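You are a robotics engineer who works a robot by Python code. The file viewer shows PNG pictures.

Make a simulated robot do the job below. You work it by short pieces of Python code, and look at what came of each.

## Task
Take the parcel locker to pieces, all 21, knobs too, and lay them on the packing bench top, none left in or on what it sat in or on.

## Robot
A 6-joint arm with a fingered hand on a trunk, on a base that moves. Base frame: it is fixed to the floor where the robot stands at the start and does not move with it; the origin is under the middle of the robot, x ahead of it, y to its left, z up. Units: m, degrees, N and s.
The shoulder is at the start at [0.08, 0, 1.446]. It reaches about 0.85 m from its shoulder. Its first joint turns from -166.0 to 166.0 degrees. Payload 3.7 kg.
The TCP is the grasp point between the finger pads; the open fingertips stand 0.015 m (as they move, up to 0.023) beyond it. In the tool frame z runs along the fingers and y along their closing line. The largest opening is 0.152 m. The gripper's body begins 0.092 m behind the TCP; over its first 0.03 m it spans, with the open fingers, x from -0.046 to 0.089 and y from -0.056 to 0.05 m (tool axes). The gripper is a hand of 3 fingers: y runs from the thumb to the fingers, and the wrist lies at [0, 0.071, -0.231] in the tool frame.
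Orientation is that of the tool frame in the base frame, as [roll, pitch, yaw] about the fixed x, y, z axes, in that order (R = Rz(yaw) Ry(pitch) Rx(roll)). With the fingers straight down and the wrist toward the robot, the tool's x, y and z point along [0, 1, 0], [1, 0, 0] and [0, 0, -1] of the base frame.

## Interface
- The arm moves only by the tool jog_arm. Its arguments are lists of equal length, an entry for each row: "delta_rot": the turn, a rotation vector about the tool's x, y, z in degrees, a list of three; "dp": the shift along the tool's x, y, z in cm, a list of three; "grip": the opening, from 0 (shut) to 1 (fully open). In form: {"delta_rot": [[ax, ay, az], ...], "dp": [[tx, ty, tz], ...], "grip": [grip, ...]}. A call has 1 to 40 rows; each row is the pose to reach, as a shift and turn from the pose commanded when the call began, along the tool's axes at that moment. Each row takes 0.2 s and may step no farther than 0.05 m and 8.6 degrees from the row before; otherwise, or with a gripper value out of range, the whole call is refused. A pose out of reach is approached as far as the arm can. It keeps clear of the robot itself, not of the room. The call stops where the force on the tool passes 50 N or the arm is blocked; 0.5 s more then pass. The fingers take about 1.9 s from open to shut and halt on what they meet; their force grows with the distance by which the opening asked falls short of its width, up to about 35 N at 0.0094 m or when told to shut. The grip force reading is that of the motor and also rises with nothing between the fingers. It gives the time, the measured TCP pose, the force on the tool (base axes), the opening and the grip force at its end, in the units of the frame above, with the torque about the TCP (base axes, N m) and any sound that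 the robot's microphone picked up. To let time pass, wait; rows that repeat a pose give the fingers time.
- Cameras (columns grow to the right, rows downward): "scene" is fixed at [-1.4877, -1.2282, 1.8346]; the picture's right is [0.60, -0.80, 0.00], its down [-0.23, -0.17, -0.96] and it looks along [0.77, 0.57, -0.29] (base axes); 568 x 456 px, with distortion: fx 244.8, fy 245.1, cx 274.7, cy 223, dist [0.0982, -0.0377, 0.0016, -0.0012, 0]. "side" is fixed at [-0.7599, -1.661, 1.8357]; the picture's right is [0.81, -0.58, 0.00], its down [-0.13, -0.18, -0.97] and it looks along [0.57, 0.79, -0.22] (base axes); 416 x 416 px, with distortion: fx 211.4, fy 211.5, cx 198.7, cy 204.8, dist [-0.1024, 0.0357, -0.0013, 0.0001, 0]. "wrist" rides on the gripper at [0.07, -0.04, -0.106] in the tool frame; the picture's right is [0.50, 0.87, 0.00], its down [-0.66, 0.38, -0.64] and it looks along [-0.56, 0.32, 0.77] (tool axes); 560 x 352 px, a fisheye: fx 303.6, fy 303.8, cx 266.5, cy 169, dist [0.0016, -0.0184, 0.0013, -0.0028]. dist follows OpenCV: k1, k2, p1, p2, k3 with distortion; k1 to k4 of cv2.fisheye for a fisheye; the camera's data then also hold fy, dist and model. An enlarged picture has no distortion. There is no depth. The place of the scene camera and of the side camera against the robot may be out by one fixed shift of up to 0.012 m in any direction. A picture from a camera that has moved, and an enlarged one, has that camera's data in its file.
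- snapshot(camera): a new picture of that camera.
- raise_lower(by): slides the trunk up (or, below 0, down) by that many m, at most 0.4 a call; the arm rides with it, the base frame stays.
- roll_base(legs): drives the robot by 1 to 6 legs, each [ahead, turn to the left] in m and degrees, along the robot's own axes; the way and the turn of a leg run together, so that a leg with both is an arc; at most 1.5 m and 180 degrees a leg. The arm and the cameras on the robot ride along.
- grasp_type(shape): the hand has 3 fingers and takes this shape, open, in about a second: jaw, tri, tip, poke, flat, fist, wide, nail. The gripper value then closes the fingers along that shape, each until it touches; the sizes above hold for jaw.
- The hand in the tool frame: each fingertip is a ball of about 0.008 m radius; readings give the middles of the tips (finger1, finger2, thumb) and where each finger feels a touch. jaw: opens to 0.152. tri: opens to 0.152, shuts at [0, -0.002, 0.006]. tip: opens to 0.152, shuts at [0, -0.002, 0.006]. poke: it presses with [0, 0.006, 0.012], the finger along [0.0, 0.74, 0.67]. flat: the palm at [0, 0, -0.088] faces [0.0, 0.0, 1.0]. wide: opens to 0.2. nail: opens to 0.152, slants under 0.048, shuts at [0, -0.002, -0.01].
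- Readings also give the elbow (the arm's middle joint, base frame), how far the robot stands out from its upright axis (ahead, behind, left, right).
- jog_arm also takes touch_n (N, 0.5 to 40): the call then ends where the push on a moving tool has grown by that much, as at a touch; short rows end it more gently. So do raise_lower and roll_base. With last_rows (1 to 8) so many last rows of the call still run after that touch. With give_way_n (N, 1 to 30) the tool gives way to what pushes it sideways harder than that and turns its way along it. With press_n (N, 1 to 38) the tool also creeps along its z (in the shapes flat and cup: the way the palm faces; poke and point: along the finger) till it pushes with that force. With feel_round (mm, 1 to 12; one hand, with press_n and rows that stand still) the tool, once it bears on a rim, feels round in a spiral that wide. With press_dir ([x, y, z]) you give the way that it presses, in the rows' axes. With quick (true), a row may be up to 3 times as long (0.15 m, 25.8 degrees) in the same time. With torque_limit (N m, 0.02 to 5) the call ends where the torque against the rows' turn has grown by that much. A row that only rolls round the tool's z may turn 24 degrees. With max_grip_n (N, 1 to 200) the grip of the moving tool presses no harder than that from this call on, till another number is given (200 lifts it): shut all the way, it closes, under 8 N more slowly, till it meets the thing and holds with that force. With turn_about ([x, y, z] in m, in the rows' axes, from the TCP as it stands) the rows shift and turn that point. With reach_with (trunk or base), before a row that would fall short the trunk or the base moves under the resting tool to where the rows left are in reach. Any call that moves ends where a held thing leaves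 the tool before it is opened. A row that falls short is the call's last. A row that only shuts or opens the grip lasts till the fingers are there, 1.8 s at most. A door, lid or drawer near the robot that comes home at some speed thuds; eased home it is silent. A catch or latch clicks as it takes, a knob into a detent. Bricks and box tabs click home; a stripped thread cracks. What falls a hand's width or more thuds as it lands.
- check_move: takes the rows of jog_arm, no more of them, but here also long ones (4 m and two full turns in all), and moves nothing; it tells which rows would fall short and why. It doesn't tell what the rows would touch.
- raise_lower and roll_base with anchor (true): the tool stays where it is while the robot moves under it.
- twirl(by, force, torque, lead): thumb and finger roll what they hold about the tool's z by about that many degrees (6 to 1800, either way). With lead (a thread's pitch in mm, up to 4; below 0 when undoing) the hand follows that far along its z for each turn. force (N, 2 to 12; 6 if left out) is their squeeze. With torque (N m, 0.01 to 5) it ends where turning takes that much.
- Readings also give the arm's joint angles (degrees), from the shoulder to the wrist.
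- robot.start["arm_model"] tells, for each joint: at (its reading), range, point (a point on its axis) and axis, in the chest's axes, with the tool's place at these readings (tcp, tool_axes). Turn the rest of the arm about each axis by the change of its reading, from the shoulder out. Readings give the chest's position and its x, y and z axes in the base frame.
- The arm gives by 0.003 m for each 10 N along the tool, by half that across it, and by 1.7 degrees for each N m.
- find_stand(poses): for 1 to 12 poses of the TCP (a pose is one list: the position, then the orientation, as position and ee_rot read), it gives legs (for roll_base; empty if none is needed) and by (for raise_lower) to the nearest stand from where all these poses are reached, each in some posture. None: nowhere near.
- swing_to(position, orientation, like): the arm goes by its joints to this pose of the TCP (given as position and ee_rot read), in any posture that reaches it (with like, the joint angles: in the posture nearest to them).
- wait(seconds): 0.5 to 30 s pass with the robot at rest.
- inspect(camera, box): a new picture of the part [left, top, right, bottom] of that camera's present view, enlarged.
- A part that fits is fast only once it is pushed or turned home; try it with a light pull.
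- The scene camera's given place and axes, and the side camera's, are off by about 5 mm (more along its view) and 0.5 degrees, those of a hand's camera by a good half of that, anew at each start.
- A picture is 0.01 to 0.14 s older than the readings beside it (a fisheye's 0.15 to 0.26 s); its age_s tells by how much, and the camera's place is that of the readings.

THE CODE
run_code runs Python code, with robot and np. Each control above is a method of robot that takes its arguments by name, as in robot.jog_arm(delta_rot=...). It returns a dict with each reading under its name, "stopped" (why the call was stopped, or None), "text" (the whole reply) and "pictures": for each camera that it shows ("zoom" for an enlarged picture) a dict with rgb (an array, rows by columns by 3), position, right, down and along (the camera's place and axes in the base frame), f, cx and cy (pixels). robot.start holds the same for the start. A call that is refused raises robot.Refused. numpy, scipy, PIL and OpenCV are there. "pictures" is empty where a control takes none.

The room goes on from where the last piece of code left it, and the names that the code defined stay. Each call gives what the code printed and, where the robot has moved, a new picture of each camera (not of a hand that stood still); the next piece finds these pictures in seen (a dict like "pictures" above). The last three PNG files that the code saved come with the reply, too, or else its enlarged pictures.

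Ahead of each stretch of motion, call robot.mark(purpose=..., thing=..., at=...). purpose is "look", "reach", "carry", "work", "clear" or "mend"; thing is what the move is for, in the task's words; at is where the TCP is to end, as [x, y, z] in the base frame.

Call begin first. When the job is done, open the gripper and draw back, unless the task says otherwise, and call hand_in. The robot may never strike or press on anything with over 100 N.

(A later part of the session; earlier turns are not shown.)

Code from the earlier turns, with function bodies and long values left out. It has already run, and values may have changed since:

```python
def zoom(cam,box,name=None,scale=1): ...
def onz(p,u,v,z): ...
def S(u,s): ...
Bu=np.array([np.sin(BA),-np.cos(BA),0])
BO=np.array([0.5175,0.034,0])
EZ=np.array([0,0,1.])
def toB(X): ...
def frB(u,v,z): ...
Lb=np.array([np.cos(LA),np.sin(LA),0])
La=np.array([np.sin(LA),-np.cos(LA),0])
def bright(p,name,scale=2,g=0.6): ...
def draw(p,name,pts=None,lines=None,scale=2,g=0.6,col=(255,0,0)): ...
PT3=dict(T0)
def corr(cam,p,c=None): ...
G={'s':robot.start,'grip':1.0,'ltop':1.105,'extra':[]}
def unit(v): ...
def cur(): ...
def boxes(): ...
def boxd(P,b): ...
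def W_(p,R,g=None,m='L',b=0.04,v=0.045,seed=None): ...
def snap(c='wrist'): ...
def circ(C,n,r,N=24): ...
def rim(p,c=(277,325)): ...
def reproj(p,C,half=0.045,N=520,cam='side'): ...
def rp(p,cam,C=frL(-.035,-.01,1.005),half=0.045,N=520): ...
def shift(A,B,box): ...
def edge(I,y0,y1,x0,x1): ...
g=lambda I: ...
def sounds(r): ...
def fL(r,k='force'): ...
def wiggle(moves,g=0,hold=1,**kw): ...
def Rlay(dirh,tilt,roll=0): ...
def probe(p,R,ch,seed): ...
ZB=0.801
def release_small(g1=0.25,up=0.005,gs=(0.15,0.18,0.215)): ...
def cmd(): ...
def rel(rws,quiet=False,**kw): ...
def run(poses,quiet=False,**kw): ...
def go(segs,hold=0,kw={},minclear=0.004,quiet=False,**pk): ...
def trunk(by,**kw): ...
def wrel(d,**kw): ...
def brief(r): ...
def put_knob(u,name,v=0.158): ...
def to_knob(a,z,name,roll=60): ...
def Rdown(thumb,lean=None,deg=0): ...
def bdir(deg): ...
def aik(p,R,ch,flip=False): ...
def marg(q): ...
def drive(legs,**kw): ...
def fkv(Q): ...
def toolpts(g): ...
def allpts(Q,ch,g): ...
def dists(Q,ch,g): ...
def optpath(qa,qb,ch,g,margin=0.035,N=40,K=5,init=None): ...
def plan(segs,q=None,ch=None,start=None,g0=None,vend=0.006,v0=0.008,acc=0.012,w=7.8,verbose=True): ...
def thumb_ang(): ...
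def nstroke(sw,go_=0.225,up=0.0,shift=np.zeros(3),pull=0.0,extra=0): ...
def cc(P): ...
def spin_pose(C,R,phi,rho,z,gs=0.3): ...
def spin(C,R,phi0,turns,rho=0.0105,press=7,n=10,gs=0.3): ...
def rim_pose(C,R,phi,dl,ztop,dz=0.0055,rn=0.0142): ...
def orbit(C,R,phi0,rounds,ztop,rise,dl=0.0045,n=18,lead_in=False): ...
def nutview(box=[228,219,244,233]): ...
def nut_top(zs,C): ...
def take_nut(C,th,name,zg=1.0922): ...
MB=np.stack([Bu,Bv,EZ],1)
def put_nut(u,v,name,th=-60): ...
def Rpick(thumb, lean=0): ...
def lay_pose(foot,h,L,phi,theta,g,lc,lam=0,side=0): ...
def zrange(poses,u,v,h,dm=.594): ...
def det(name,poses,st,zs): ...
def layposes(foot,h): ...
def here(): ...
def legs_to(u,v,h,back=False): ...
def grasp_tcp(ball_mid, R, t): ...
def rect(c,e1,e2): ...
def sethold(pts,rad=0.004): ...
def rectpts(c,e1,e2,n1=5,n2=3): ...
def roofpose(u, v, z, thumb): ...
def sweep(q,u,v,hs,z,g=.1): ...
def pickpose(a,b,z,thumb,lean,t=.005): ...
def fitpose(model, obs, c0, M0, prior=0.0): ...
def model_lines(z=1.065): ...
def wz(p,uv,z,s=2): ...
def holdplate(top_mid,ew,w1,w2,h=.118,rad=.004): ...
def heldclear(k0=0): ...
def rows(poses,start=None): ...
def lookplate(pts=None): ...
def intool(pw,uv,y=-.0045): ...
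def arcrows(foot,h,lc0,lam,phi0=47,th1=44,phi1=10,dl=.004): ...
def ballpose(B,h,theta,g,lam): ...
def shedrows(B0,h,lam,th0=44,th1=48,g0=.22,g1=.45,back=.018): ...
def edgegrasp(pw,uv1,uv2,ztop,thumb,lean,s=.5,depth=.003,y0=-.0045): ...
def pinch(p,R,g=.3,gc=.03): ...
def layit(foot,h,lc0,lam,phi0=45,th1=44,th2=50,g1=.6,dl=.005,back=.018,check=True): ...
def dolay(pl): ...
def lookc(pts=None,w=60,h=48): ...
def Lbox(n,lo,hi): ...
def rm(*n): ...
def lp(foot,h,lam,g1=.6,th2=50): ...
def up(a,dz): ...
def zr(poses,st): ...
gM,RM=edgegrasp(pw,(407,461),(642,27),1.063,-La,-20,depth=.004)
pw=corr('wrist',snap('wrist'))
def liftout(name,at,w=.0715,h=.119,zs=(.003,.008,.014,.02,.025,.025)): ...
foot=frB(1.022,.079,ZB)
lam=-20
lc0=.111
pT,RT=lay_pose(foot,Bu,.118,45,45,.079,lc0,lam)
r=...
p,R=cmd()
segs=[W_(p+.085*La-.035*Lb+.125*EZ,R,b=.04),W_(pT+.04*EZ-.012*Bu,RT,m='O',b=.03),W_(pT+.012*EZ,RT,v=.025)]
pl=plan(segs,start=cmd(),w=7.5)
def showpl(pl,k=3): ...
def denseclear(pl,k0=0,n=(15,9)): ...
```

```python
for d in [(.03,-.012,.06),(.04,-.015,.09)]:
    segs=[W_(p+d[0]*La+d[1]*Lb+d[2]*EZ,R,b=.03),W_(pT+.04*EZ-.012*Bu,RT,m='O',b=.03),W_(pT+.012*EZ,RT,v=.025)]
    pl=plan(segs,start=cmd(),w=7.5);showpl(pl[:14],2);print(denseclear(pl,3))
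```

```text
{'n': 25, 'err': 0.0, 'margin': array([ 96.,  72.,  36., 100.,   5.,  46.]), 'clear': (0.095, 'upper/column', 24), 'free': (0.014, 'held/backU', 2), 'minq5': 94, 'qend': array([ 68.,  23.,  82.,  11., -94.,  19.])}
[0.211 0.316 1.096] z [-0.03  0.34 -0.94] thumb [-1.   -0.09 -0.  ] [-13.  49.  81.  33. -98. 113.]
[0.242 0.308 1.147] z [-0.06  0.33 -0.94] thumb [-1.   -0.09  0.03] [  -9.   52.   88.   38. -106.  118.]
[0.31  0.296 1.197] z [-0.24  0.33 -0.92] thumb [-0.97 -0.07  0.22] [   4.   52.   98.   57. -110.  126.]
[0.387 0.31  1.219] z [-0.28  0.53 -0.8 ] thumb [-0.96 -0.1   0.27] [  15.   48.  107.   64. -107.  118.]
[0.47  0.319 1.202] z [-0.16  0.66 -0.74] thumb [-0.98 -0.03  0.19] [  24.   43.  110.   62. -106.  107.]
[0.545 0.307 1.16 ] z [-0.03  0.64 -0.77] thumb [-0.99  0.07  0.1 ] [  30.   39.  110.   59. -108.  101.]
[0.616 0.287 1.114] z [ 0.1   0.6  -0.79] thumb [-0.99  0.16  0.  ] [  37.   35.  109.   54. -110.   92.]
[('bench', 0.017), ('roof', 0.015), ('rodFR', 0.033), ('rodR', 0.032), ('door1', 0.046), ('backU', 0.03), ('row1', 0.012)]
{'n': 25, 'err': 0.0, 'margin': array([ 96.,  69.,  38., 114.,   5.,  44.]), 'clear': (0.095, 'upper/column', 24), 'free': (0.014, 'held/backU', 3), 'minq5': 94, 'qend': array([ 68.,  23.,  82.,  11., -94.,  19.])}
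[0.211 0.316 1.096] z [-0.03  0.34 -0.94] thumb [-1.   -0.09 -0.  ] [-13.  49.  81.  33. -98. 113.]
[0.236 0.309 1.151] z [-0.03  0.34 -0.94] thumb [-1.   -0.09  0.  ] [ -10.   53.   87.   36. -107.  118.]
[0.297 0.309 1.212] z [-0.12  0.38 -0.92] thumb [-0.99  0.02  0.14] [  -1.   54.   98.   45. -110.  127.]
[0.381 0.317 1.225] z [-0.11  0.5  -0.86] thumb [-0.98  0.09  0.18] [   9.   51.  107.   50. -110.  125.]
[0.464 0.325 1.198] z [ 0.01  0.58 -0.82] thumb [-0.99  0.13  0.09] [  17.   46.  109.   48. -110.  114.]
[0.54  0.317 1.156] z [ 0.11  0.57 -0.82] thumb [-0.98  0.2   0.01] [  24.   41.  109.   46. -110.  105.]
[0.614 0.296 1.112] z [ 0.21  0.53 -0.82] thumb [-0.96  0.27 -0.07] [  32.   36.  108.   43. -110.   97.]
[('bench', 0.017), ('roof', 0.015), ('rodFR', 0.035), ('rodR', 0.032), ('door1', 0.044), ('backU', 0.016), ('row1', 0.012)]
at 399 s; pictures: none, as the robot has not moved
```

```python
segs[0]=W_(p+.04*La-.02*Lb+.09*EZ,R,b=.03)
r=go(segs,hold=1,w=7.5,quiet=True);brief(r);print(r['fingertips'],r.get('touch'))
P_,R_=cur();pc,pw=lookc(P_+G['held'][0]@R_.T)
```

```text
None 404.8 L [ 0.7151 -0.2192  0.9002] F [-0.5551 -0.2487 -0.1   ] M [0.0046 0.0219 0.    ] w 0.0121 34.1 []
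[[0.0064, 0.0026, 0.0033], [-0.006, 0.0033, 0.0033], [0.0004, -0.0124, 0.0039]] [[0.005, -0.0008, 0.0038], [-0.0035, -0.0003, 0.0039], [0.0007, -0.0086, 0.0045]]
at 405 s; pictures: scene, wrist, side, b.png, w.png
```

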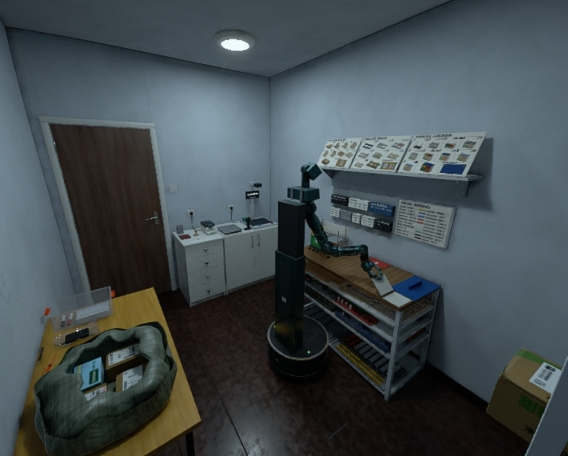

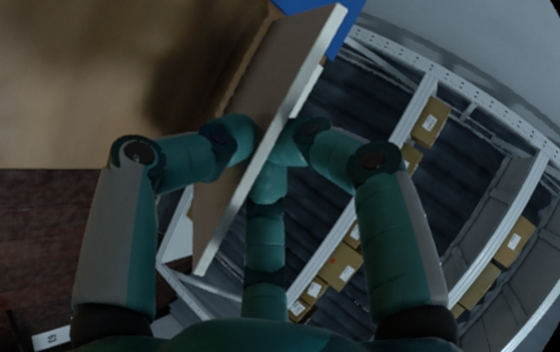

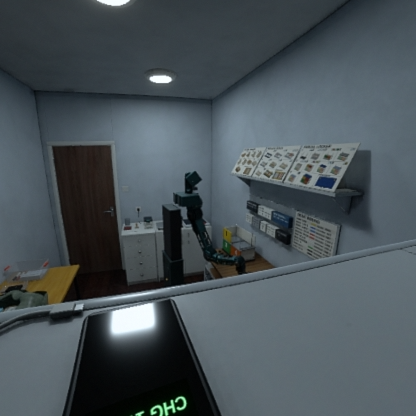

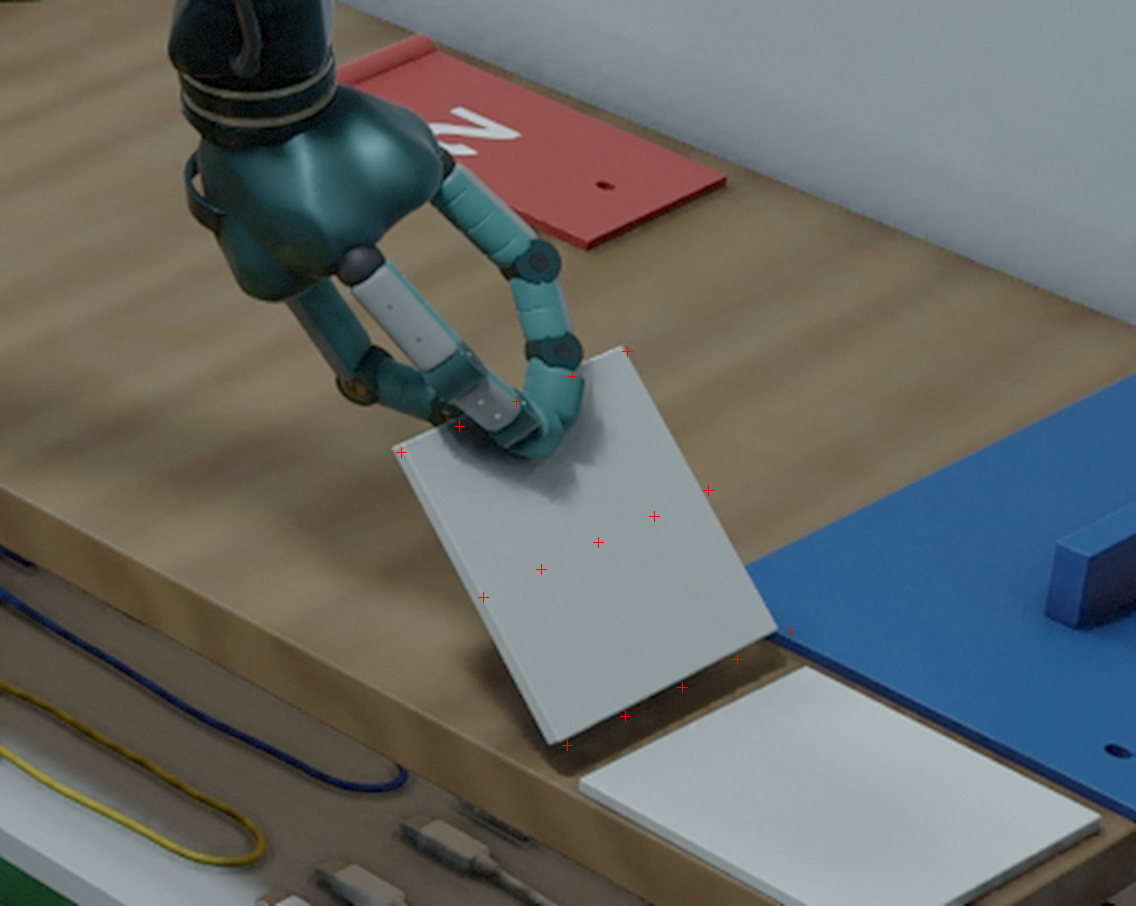

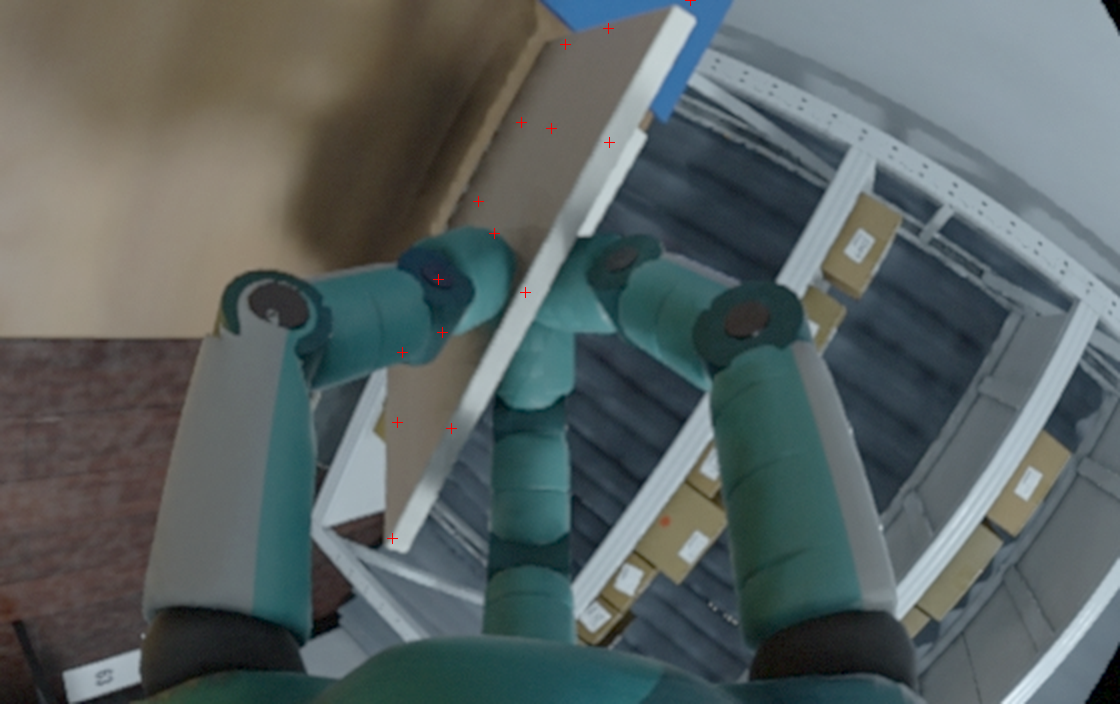

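```python
r=dolay(layit(frB(1.022,.0805,ZB),Bu,lc0,lam))
pc,pw=lookc()
```

```text
None 408.7 L [ 0.6991 -0.2157  0.8522] F [-0.3525 -1.0226  0.3   ] M [ 0.0366 -0.0214  0.01  ] w 0.092 0.1 []
None [0.8884 0.0825 0.8126]
at 409 s; pictures: scene, wrist, side, b.png, w.png
```

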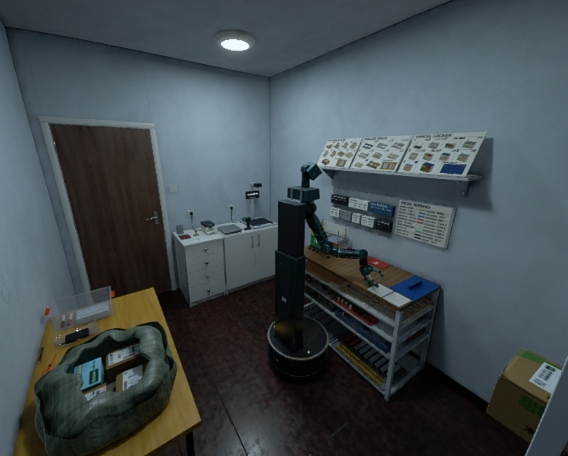

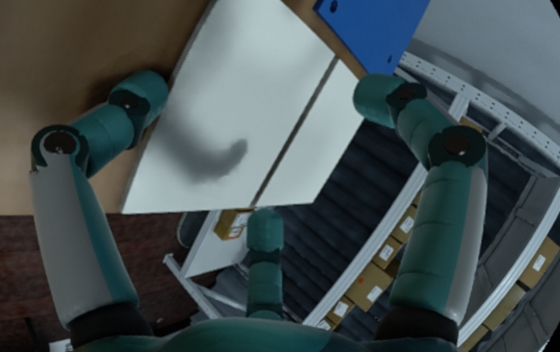

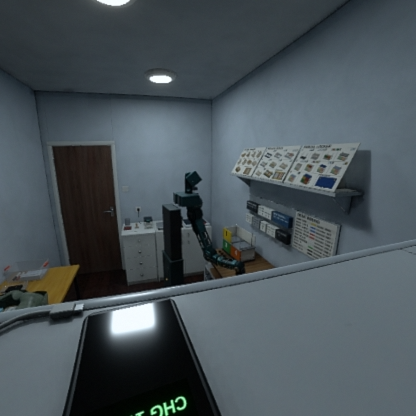

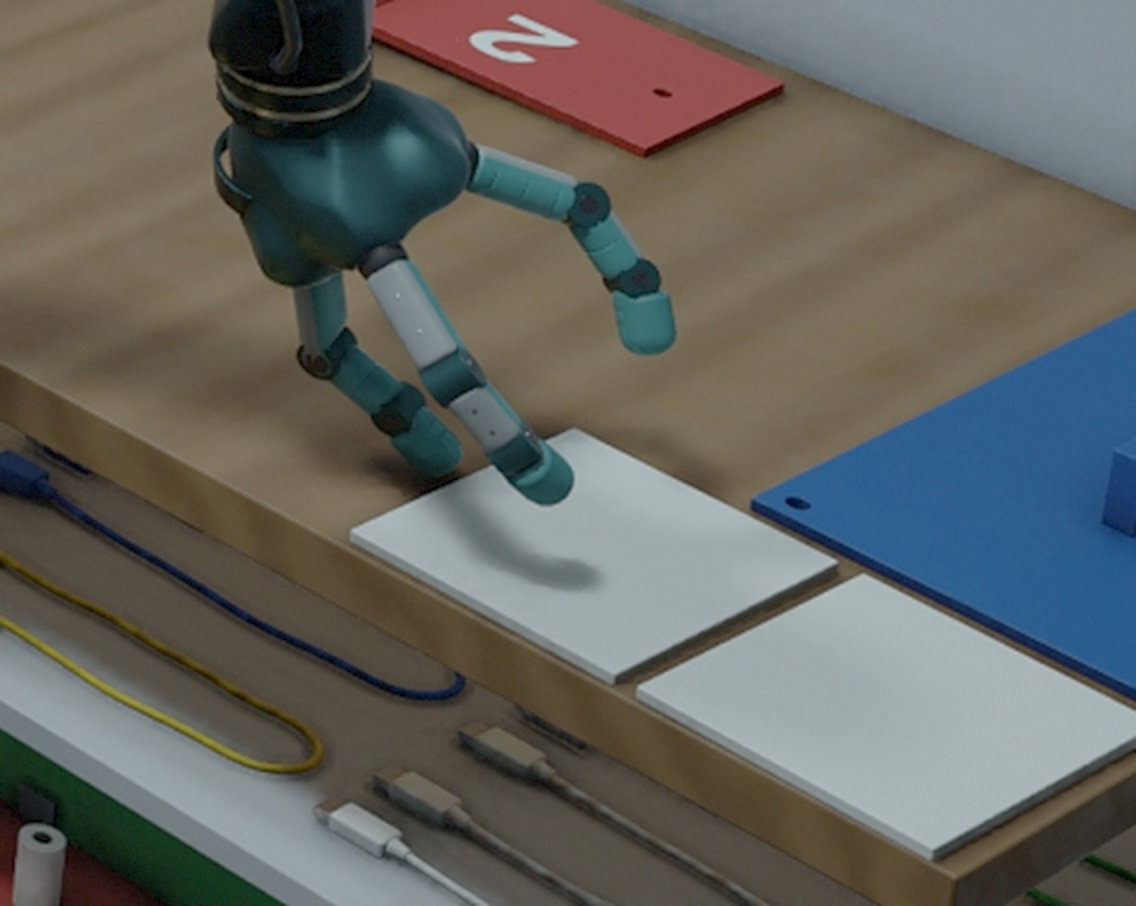

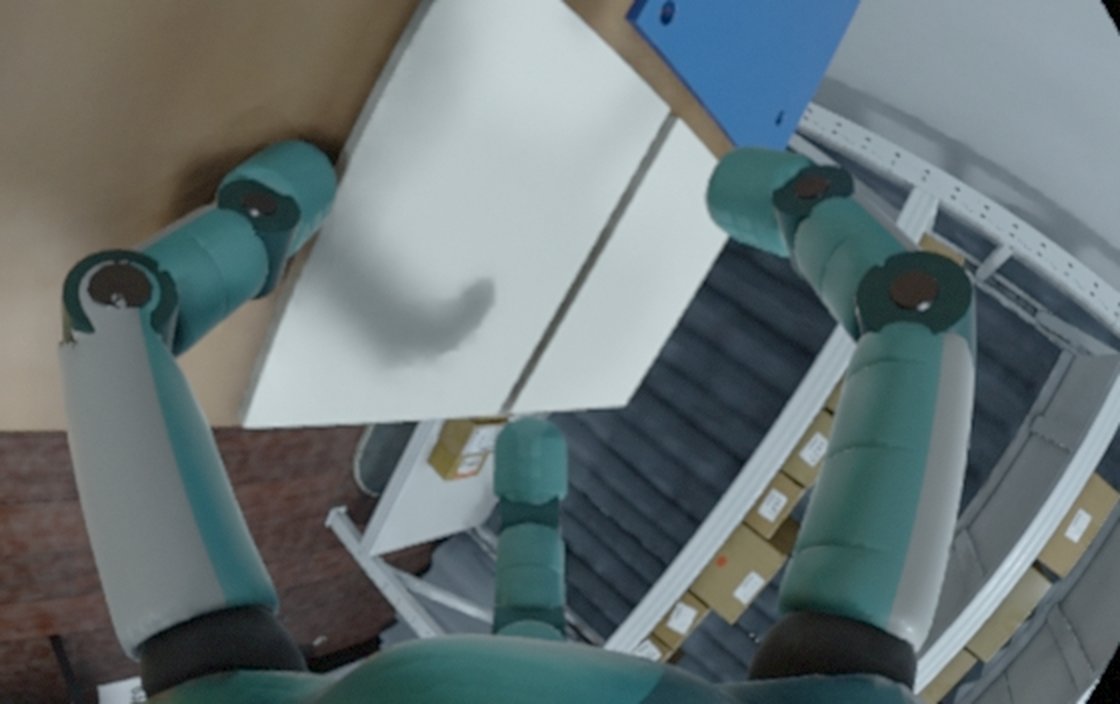

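```python
def corners(pc,uvs,z=.005): 
    for uv in uvs: print(toB(onz(pc,S(uv[0],2),S(uv[1],2),ZB+z))[:2],end=' ')
    print()
corners(pc,[(351,529),(574,428),(836,561),(614,676)])
def setrow1(u): rm('row1');G['extra'].append(('row1',BO,MB,[u,0,ZB],[1.15,.152,ZB+.005]))
setrow1(.9)
def goover(gp,R,name,g=.32,hi=.07,lo=.036,first=None):
    p,R0=cmd();segs=[] if first is None else [W_(p+first,R0,b=.025)]
    segs+=[W_(gp+hi*EZ,R,g=g,m='O',b=.03),W_(gp+lo*EZ,R,v=.025)]
    pl=plan(segs,start=cmd(),w=7.5);return segs,pl
gS,RS=pickpose(-.170,.086,1.054,-La,-20,.004)
segs,pl=goover(gS,RS,'',first=.025*EZ-.012*Bu);showpl(pl)
```

```text
[0.8995 0.0087] [0.9018 0.1503] [1.0202 0.1481] [1.0196 0.0054] 
{'n': 27, 'err': 0.0, 'margin': array([ 97.,  58.,  46., 138.,   5.,  50.]), 'clear': (0.065, 'cam/wallbox', 15), 'free': (0.031, 'tip/bench', 1), 'minq5': 75, 'qend': array([-29.,  64.,  48.,  24., -75., 117.])}
[0.921 0.078 0.863] z [ 0.6   0.34 -0.72] thumb [-0.77 -0.   -0.64] [ 67.  22.  77.  14. -93.  20.]
[0.851 0.138 0.897] z [ 0.52  0.28 -0.8 ] thumb [-0.85  0.06 -0.53] [  56.   24.   84.   17. -104.   41.]
[0.75  0.212 0.935] z [ 0.42  0.2  -0.88] thumb [-0.9   0.14 -0.4 ] [  41.   29.   85.   22. -109.   67.]
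[0.644 0.273 0.979] z [ 0.34  0.15 -0.93] thumb [-0.92  0.23 -0.3 ] [  28.   36.   85.   25. -110.   89.]
[0.531 0.313 1.031] z [ 0.28  0.13 -0.95] thumb [-0.93  0.27 -0.23] [  16.   43.   83.   26. -110.  106.]
[0.415 0.333 1.088] z [ 0.24  0.15 -0.96] thumb [-0.96  0.22 -0.2 ] [   4.   51.   80.   26. -110.  116.]
[0.291 0.332 1.127] z [ 0.19  0.18 -0.96] thumb [-0.98  0.11 -0.17] [  -8.   58.   73.   25. -107.  121.]
[0.161 0.32  1.134] z [ 0.1   0.24 -0.97] thumb [-0.99  0.01 -0.1 ] [-20.  63.  62.  24. -96. 122.]
[0.045 0.304 1.127] z [-0.02  0.33 -0.94] thumb [-1.   -0.08 -0.01] [-29.  66.  50.  24. -79. 119.]
at 409 s; pictures: none, as the robot has not moved
```

```python
robot.mark(purpose='reach',thing='upper left side panel of the parcel locker',at=[float(x) for x in gS])
r=go(segs,hold=2,w=7.5,quiet=True);brief(r)
pw=corr('wrist',snap('wrist'));draw(pw,'w.png',lines=model_lines(1.063))
```

```text
None 414.6 L [-0.1664  0.0819  1.0978] F [ 0.1681  0.1474 -0.9   ] M [0.0046 0.0219 0.01  ] w 0.0469 0.1 []
at 415 s; pictures: scene, wrist, side, w.png
```

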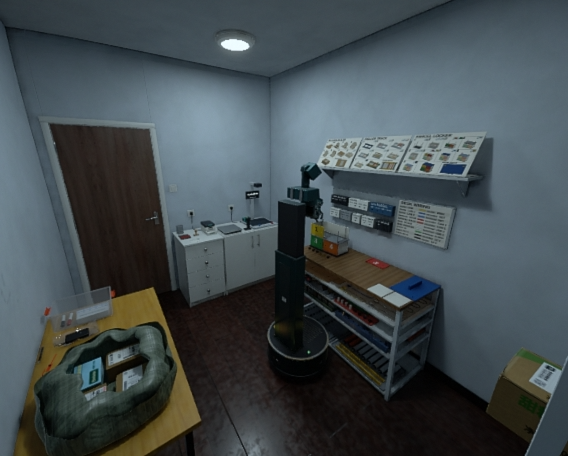

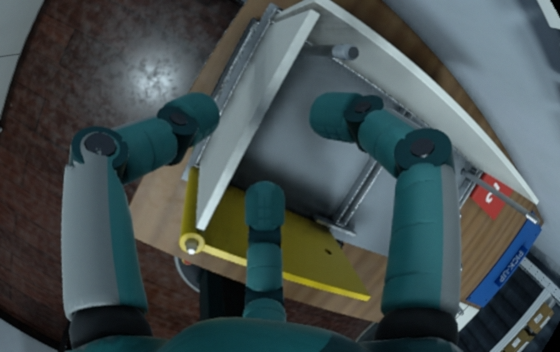

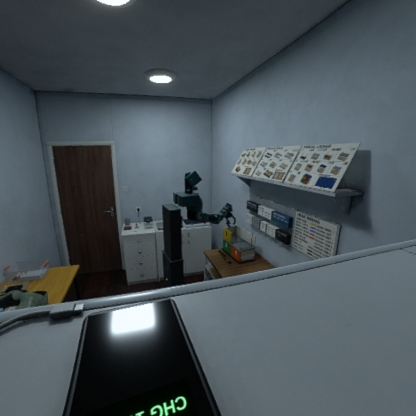

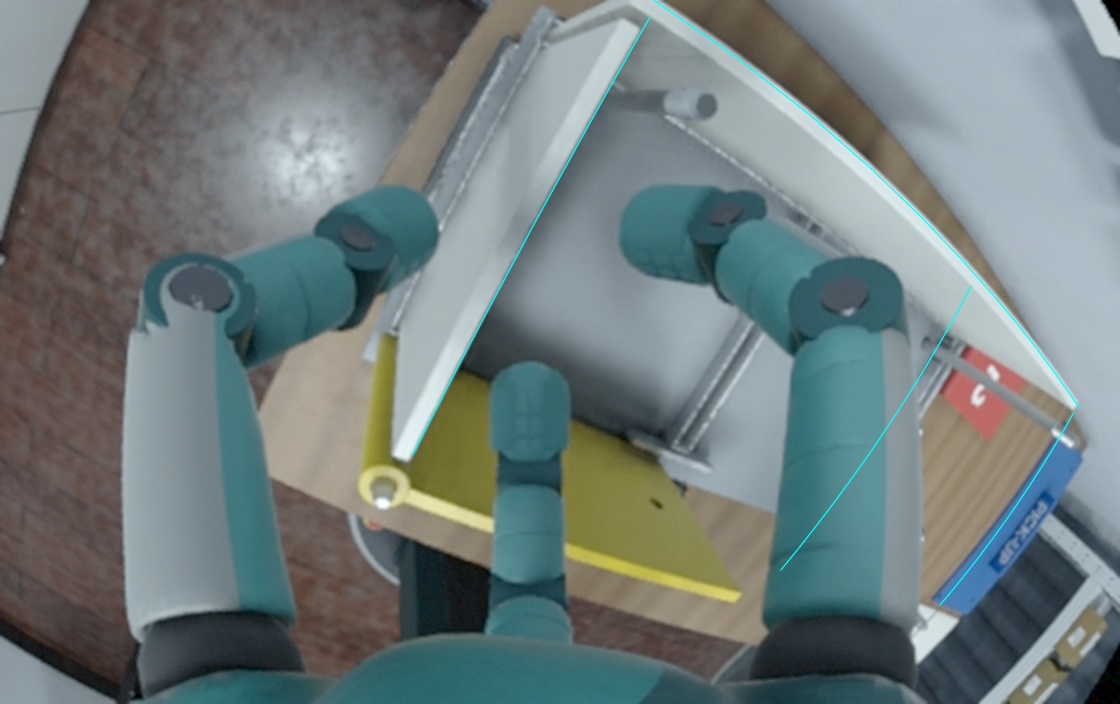

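```python
gS,RS=edgegrasp(pw,(402,459),(631,23),1.063,-La,-20,depth=.004)
r=pinch(gS,RS,gc=.02)
foot=frB(.895,.081,ZB);lam=-20;lc0=.111
pT,RT=lay_pose(foot,Bu,.118,45,45,.079,lc0,lam)
if r['finger_force']>15 and np.linalg.norm(r['force'])<4:
    r=liftout('upper left side panel of the parcel locker',pT);rm('sideL')
    pw=corr('wrist',snap('wrist'));bright(pw,'w.png')
    p,R=cmd()
    segs=[W_(p+.122*EZ,R,b=.02,v=.03),W_(pT+.04*EZ-.012*Bu,RT,m='O',b=.03),W_(pT+.012*EZ,RT,v=.025)]
    pl=plan(segs,start=cmd(),w=7.5);showpl(pl,2);print(denseclear(pl,7))
```

```text
ends [-0.1702  0.0124  1.063 ] [-0.1715  0.1555  1.063 ] len 0.14308097508545073 yaw off 0.5380431460814261
None 416.6 L [-0.1671  0.0815  1.06  ] F [-0.6817  0.235  -0.2   ] M [ 0.0244 -0.0143 -0.03  ] w 0.045 0.0 []
None 418.7 L [-0.1672  0.0811  1.0595] F [-0.1059  0.7992 -0.1   ] M [0.0067 0.0534 0.06  ] w 0.0084 19.3 []
[[0.0054, 0.0038, 0.0042], [-0.0072, 0.0046, 0.0033], [-0.0007, -0.0125, 0.0053]] [[0.0048, -0.0006, 0.0048], [-0.0043, -0.0013, 0.0032], [0.0, -0.0083, 0.0058]]
None 420.3 L [-0.1677  0.0829  1.083 ] F [ 0.9421  0.35   -0.3   ] M [0.0214 0.0366 0.01  ] w 0.0085 19.8 []
[[0.0054, 0.0038, 0.0042], [-0.006, 0.004, 0.0028], [-0.0007, -0.0125, 0.0053]] [[0.0045, -0.0006, 0.0062], [-0.0035, -0.0004, 0.0051], [0.0002, -0.0079, 0.0058]]
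{'n': 28, 'err': 0.0, 'margin': array([108.,  50.,  34., 140.,   5.,  43.]), 'clear': (0.075, 'cam/wallbox', 12), 'free': (0.005, 'held/rodL', 4), 'minq5': 76, 'qend': array([  56.,    7.,  106.,    9., -100.,   32.])}
[0.039 0.301 1.098] z [-0.03  0.34 -0.94] thumb [-1.  -0.1 -0. ] [-29.  63.  49.  24. -76. 117.]
[0.039 0.301 1.152] z [-0.03  0.34 -0.94] thumb [-1.  -0.1 -0. ] [-29.  68.  51.  24. -82. 120.]
[0.051 0.303 1.207] z [ 0.    0.34 -0.94] thumb [-1.   -0.07 -0.03] [-29.  74.  51.  22. -88. 122.]
[0.13  0.312 1.22 ] z [ 0.22  0.32 -0.92] thumb [-0.98  0.1  -0.2 ] [-27.  73.  58.  11. -99. 127.]
[0.217 0.318 1.229] z [ 0.41  0.29 -0.87] thumb [-0.9   0.3  -0.32] [ -23.   70.   67.    0. -108.  129.]
[0.303 0.334 1.216] z [ 0.52  0.31 -0.79] thumb [-0.82  0.42 -0.38] [ -18.   63.   78.   -7. -110.  123.]
[0.384 0.345 1.181] z [ 0.58  0.34 -0.74] thumb [-0.79  0.45 -0.41] [ -11.   54.   88.   -7. -109.  115.]
[0.46  0.333 1.137] z [ 0.6   0.31 -0.74] thumb [-0.78  0.44 -0.44] [  -3.   46.   95.   -4. -109.  109.]
[0.532 0.308 1.092] z [ 0.61  0.28 -0.74] thumb [-0.77  0.42 -0.48] [   5.   39.  100.    0. -110.  103.]
[0.602 0.274 1.048] z [ 0.63  0.29 -0.72] thumb [-0.77  0.35 -0.53] [  15.   30.  106.    4. -109.   92.]
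[0.667 0.228 1.008] z [ 0.64  0.3  -0.71] thumb [-0.77  0.25 -0.58] [  25.   22.  110.    7. -109.   78.]
[0.726 0.172 0.973] z [ 0.64  0.31 -0.71] thumb [-0.76  0.15 -0.63] [  36.   15.  112.    9. -110.   63.]
[0.782 0.111 0.942] z [ 0.65  0.32 -0.68] thumb [-0.73  0.05 -0.68] [  48.   10.  113.    9. -108.   44.]
[0.812 0.079 0.911] z [ 0.66  0.34 -0.66] thumb [-0.71 -0.   -0.71] [  55.    7.  109.    9. -102.   33.]
[('bench', 0.017), ('rodFR', 0.035), ('rodR', 0.032), ('door1', 0.048), ('row1', 0.014)]
at 420 s; pictures: scene, wrist, side, w.png
```

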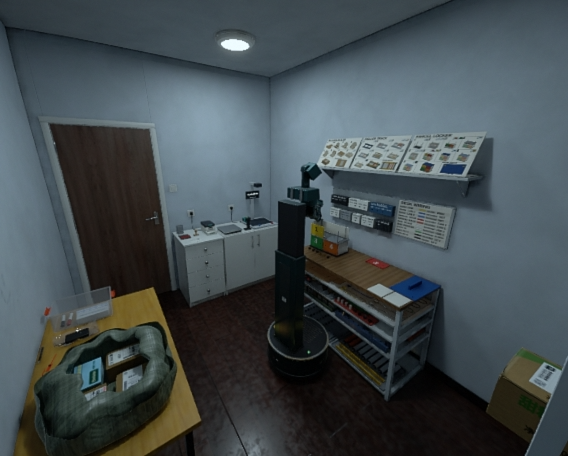

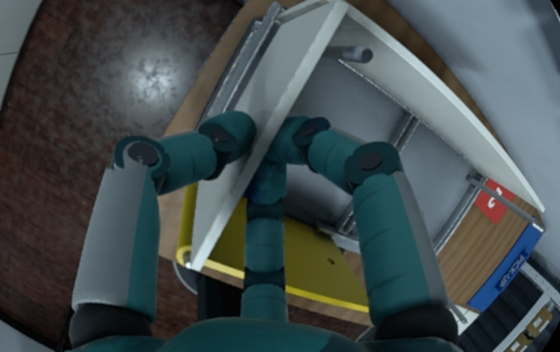

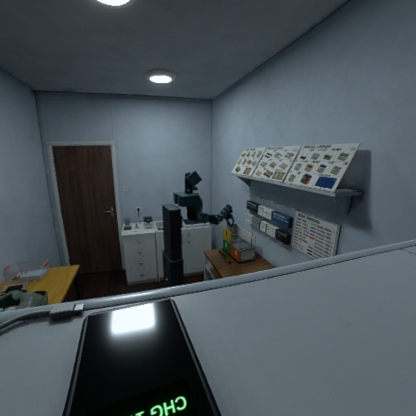

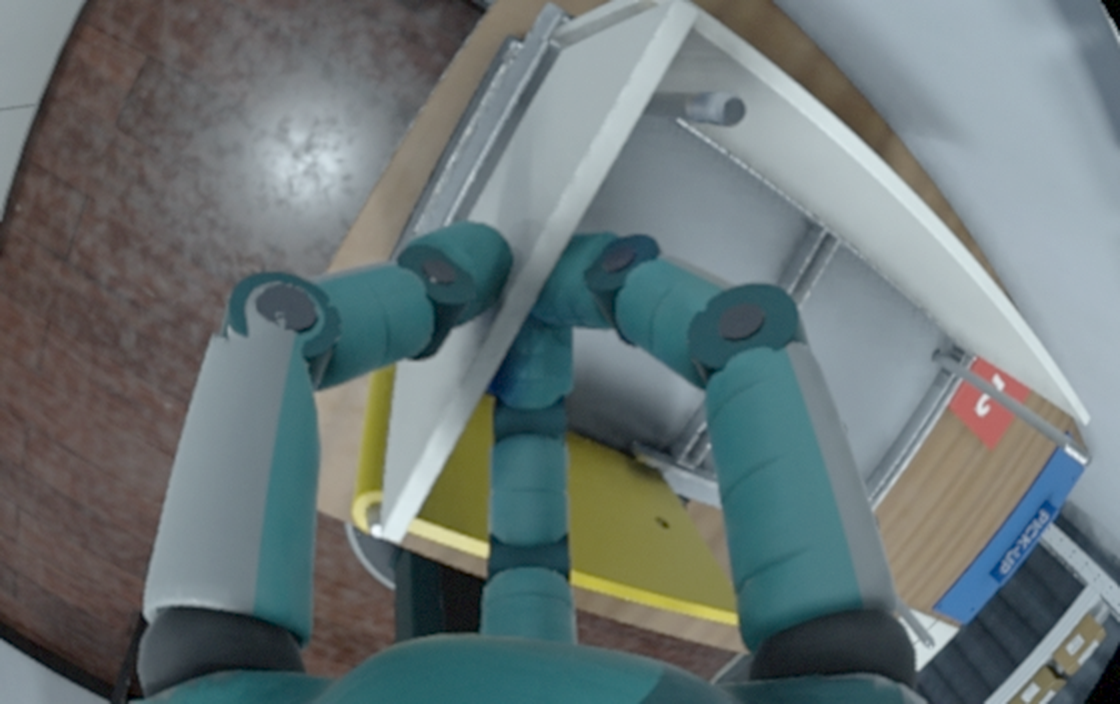

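```python
segs=[W_(p+.148*EZ,R,b=.02,v=.03),W_(pT+.04*EZ-.012*Bu,RT,m='O',b=.03),W_(pT+.012*EZ,RT,v=.025)]
pl=plan(segs,start=cmd(),w=7.5);print(denseclear(pl,5))
assert G['info']['free'][0]>.018
r=go(segs,hold=1,w=7.5,quiet=True);brief(r);print(r['fingertips'],r.get('touch'))
P_,R_=cur();pc,pw=lookc(P_+G['held'][0]@R_.T)
ps=corr('side',zoom('side',[218,214,260,256]));bright(ps,'a.png')
```

```text
{'n': 29, 'err': 0.0, 'margin': array([108.,  47.,  33., 140.,   5.,  50.]), 'clear': (0.084, 'wrist/bracket', 5), 'free': (0.03, 'held/rodL', 5), 'minq5': 76, 'qend': array([  56.,    7.,  106.,    9., -100.,   32.])}
[('bench', 0.017), ('rodFR', 0.042), ('rodL', 0.03), ('rodR', 0.032), ('row1', 0.014)]
stopped in row 19: the held thing left the tool; the commanded pose is now the measured one 424.4 L [0.2807 0.0631 1.1197] F [-0.5344  0.0668 -0.6   ] M [ 0.0076 -0.029   0.03  ] w 0.0061 20.7 ['heard: thud']
[[0.0062, 0.0025, 0.0044], [-0.0059, 0.0029, 0.0032], [0.0011, -0.0079, 0.0039]] None
at 424 s; pictures: scene, wrist, side, b.png, w.png, a.png
```

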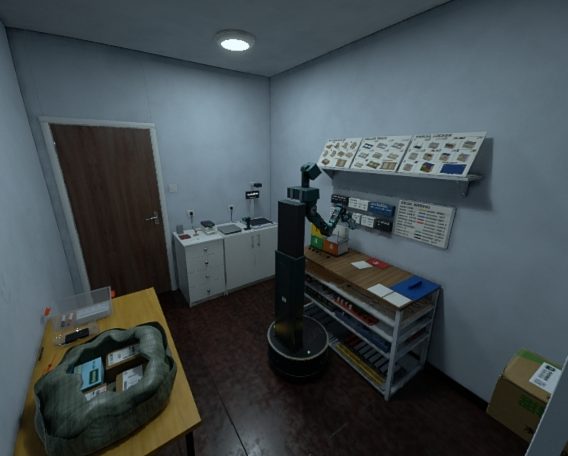

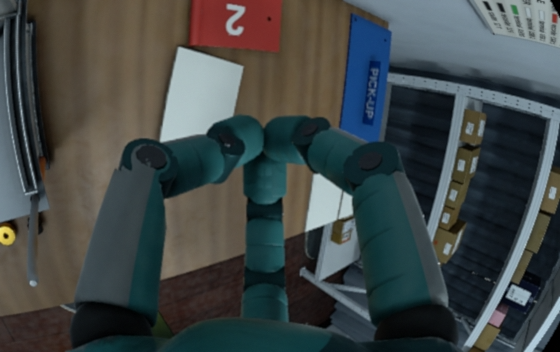

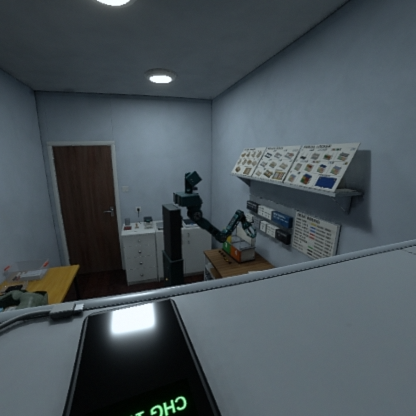

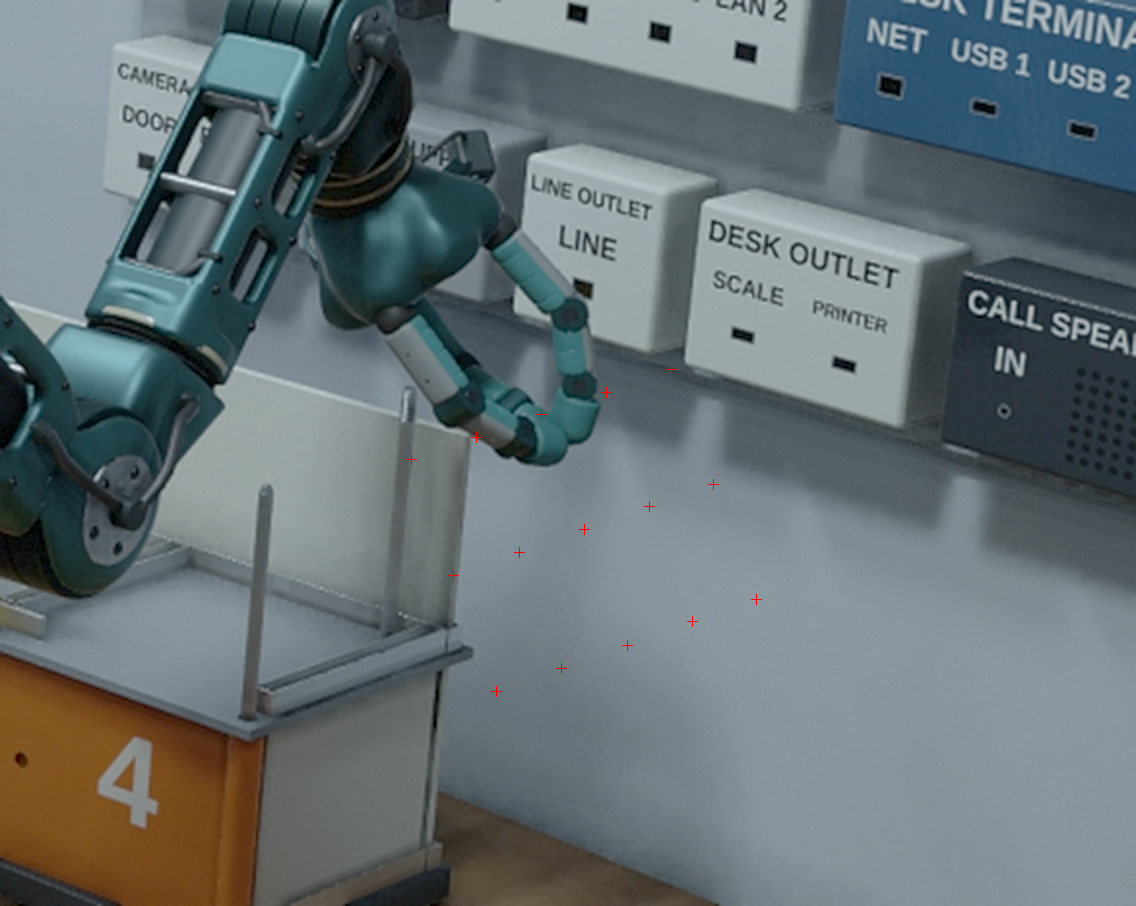

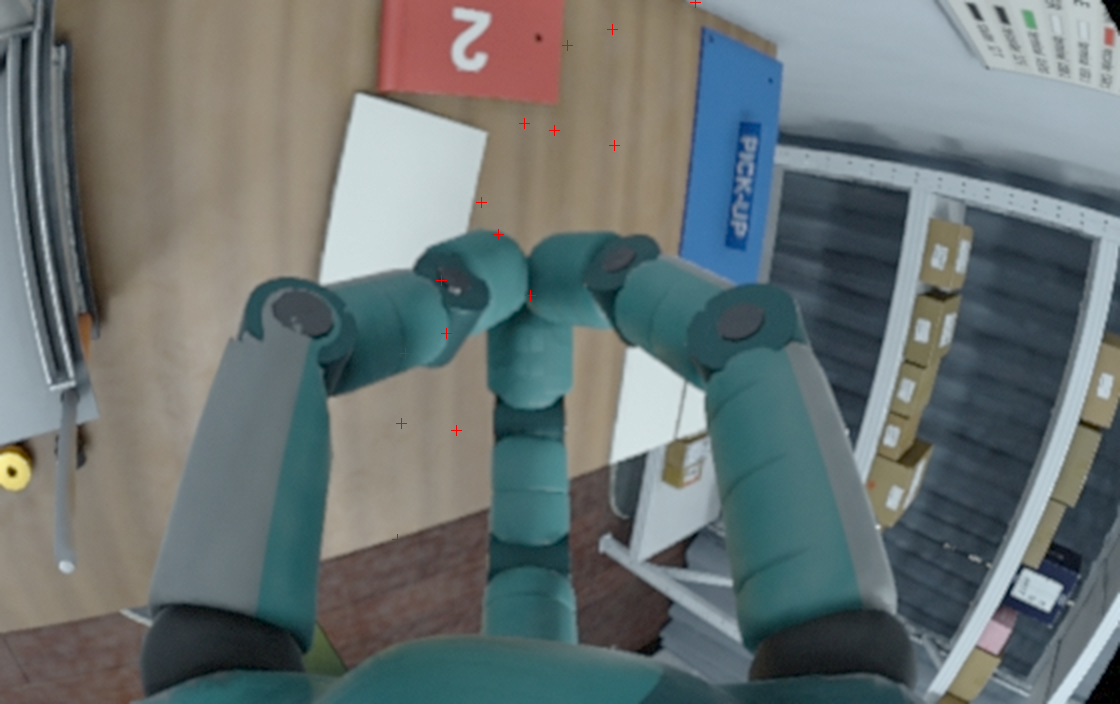

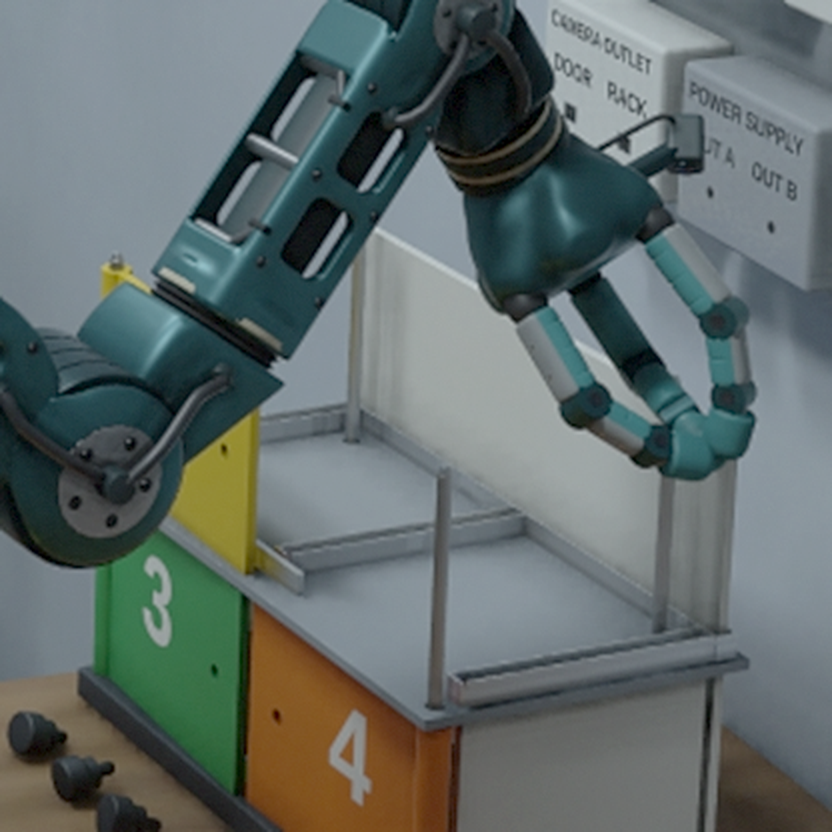

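```python
G['held']=None
print(r['text'][:600])
pc=corr('scene',zoom('scene',[340,245,410,301]));bright(pc,'b.png')
pc2=corr('scene',zoom('scene',[305,215,365,263]));draw(pc2,'a.png',pts=np.array([PT3[k] for k in ('baseFRb','baseBRb','deckFR','deckBR','rodFR','nutR')]))
showpl(pl[8:20],1)
```

```text
time: 424.4
position: [0.6829, -0.5083, 1.1197]
ee_rot: [150.3, -31.8, -28.8]
force: [0.2, 0.5, -0.6]
moment: [-0.03, 0.0, 0.03]
width: 0.0061
finger_force: 20.7
shape: jaw
fingertips: [[0.0062, 0.0025, 0.0044], [-0.0059, 0.0029, 0.0032], [0.0011, -0.0079, 0.0039]]
joint angles: [1.4, 40.6, 0.0, 102.4, 1.7, -109.7, 104.6]
elbow: [0.4181, -0.3661, 1.132]
joints allow a turn about the tool's z of: [70.0, -10.0]
trunk travel left (down, up): [-0.729, 0.111]
robot x, y, heading: [0.0978, -0.2928, -10.6]
stands out: [0.688, 0.268, 0.304, 0.304]
chest position: [0.0973, -0.2952, 1.3692]
chest axes: 
[0.178 0.33  1.246] z [ 0.24  0.43 -0.87] thumb [-0.97  0.09 -0.22] [-29.  63.  49.  24. -76. 117.]
[0.222 0.336 1.242] z [ 0.32  0.44 -0.84] thumb [-0.95  0.18 -0.27] [-29.  65.  50.  24. -79. 118.]
[0.265 0.341 1.234] z [ 0.4   0.45 -0.8 ] thumb [-0.92  0.26 -0.31] [-29.  68.  51.  24. -82. 120.]
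[0.307 0.344 1.221] z [ 0.46  0.44 -0.77] thumb [-0.88  0.32 -0.34] [-29.  71.  50.  24. -84. 121.]
[0.348 0.344 1.204] z [ 0.5   0.43 -0.75] thumb [-0.86  0.37 -0.36] [-29.  75.  49.  24. -86. 122.]
[0.387 0.342 1.183] z [ 0.53  0.41 -0.74] thumb [-0.84  0.39 -0.38] [-29.  77.  50.  22. -89. 122.]
[0.424 0.336 1.161] z [ 0.54  0.4  -0.74] thumb [-0.83  0.4  -0.39] [-27.  75.  57.  19. -95. 122.]
[0.461 0.328 1.138] z [ 0.55  0.38 -0.74] thumb [-0.82  0.4  -0.4 ] [ -25.   73.   63.   15. -101.  122.]
[0.497 0.317 1.115] z [ 0.56  0.37 -0.74] thumb [-0.82  0.39 -0.42] [ -23.   70.   70.   10. -105.  121.]
[0.533 0.304 1.092] z [ 0.57  0.36 -0.74] thumb [-0.81  0.38 -0.45] [ -21.   67.   76.    5. -108.  119.]
[0.567 0.288 1.071] z [ 0.59  0.35 -0.73] thumb [-0.81  0.35 -0.48] [ -19.   64.   81.    1. -109.  118.]
[0.601 0.269 1.049] z [ 0.6   0.34 -0.72] thumb [-0.8   0.32 -0.51] [ -16.   60.   86.   -2. -110.  116.]
at 424 s; pictures: b.png, a.png
```

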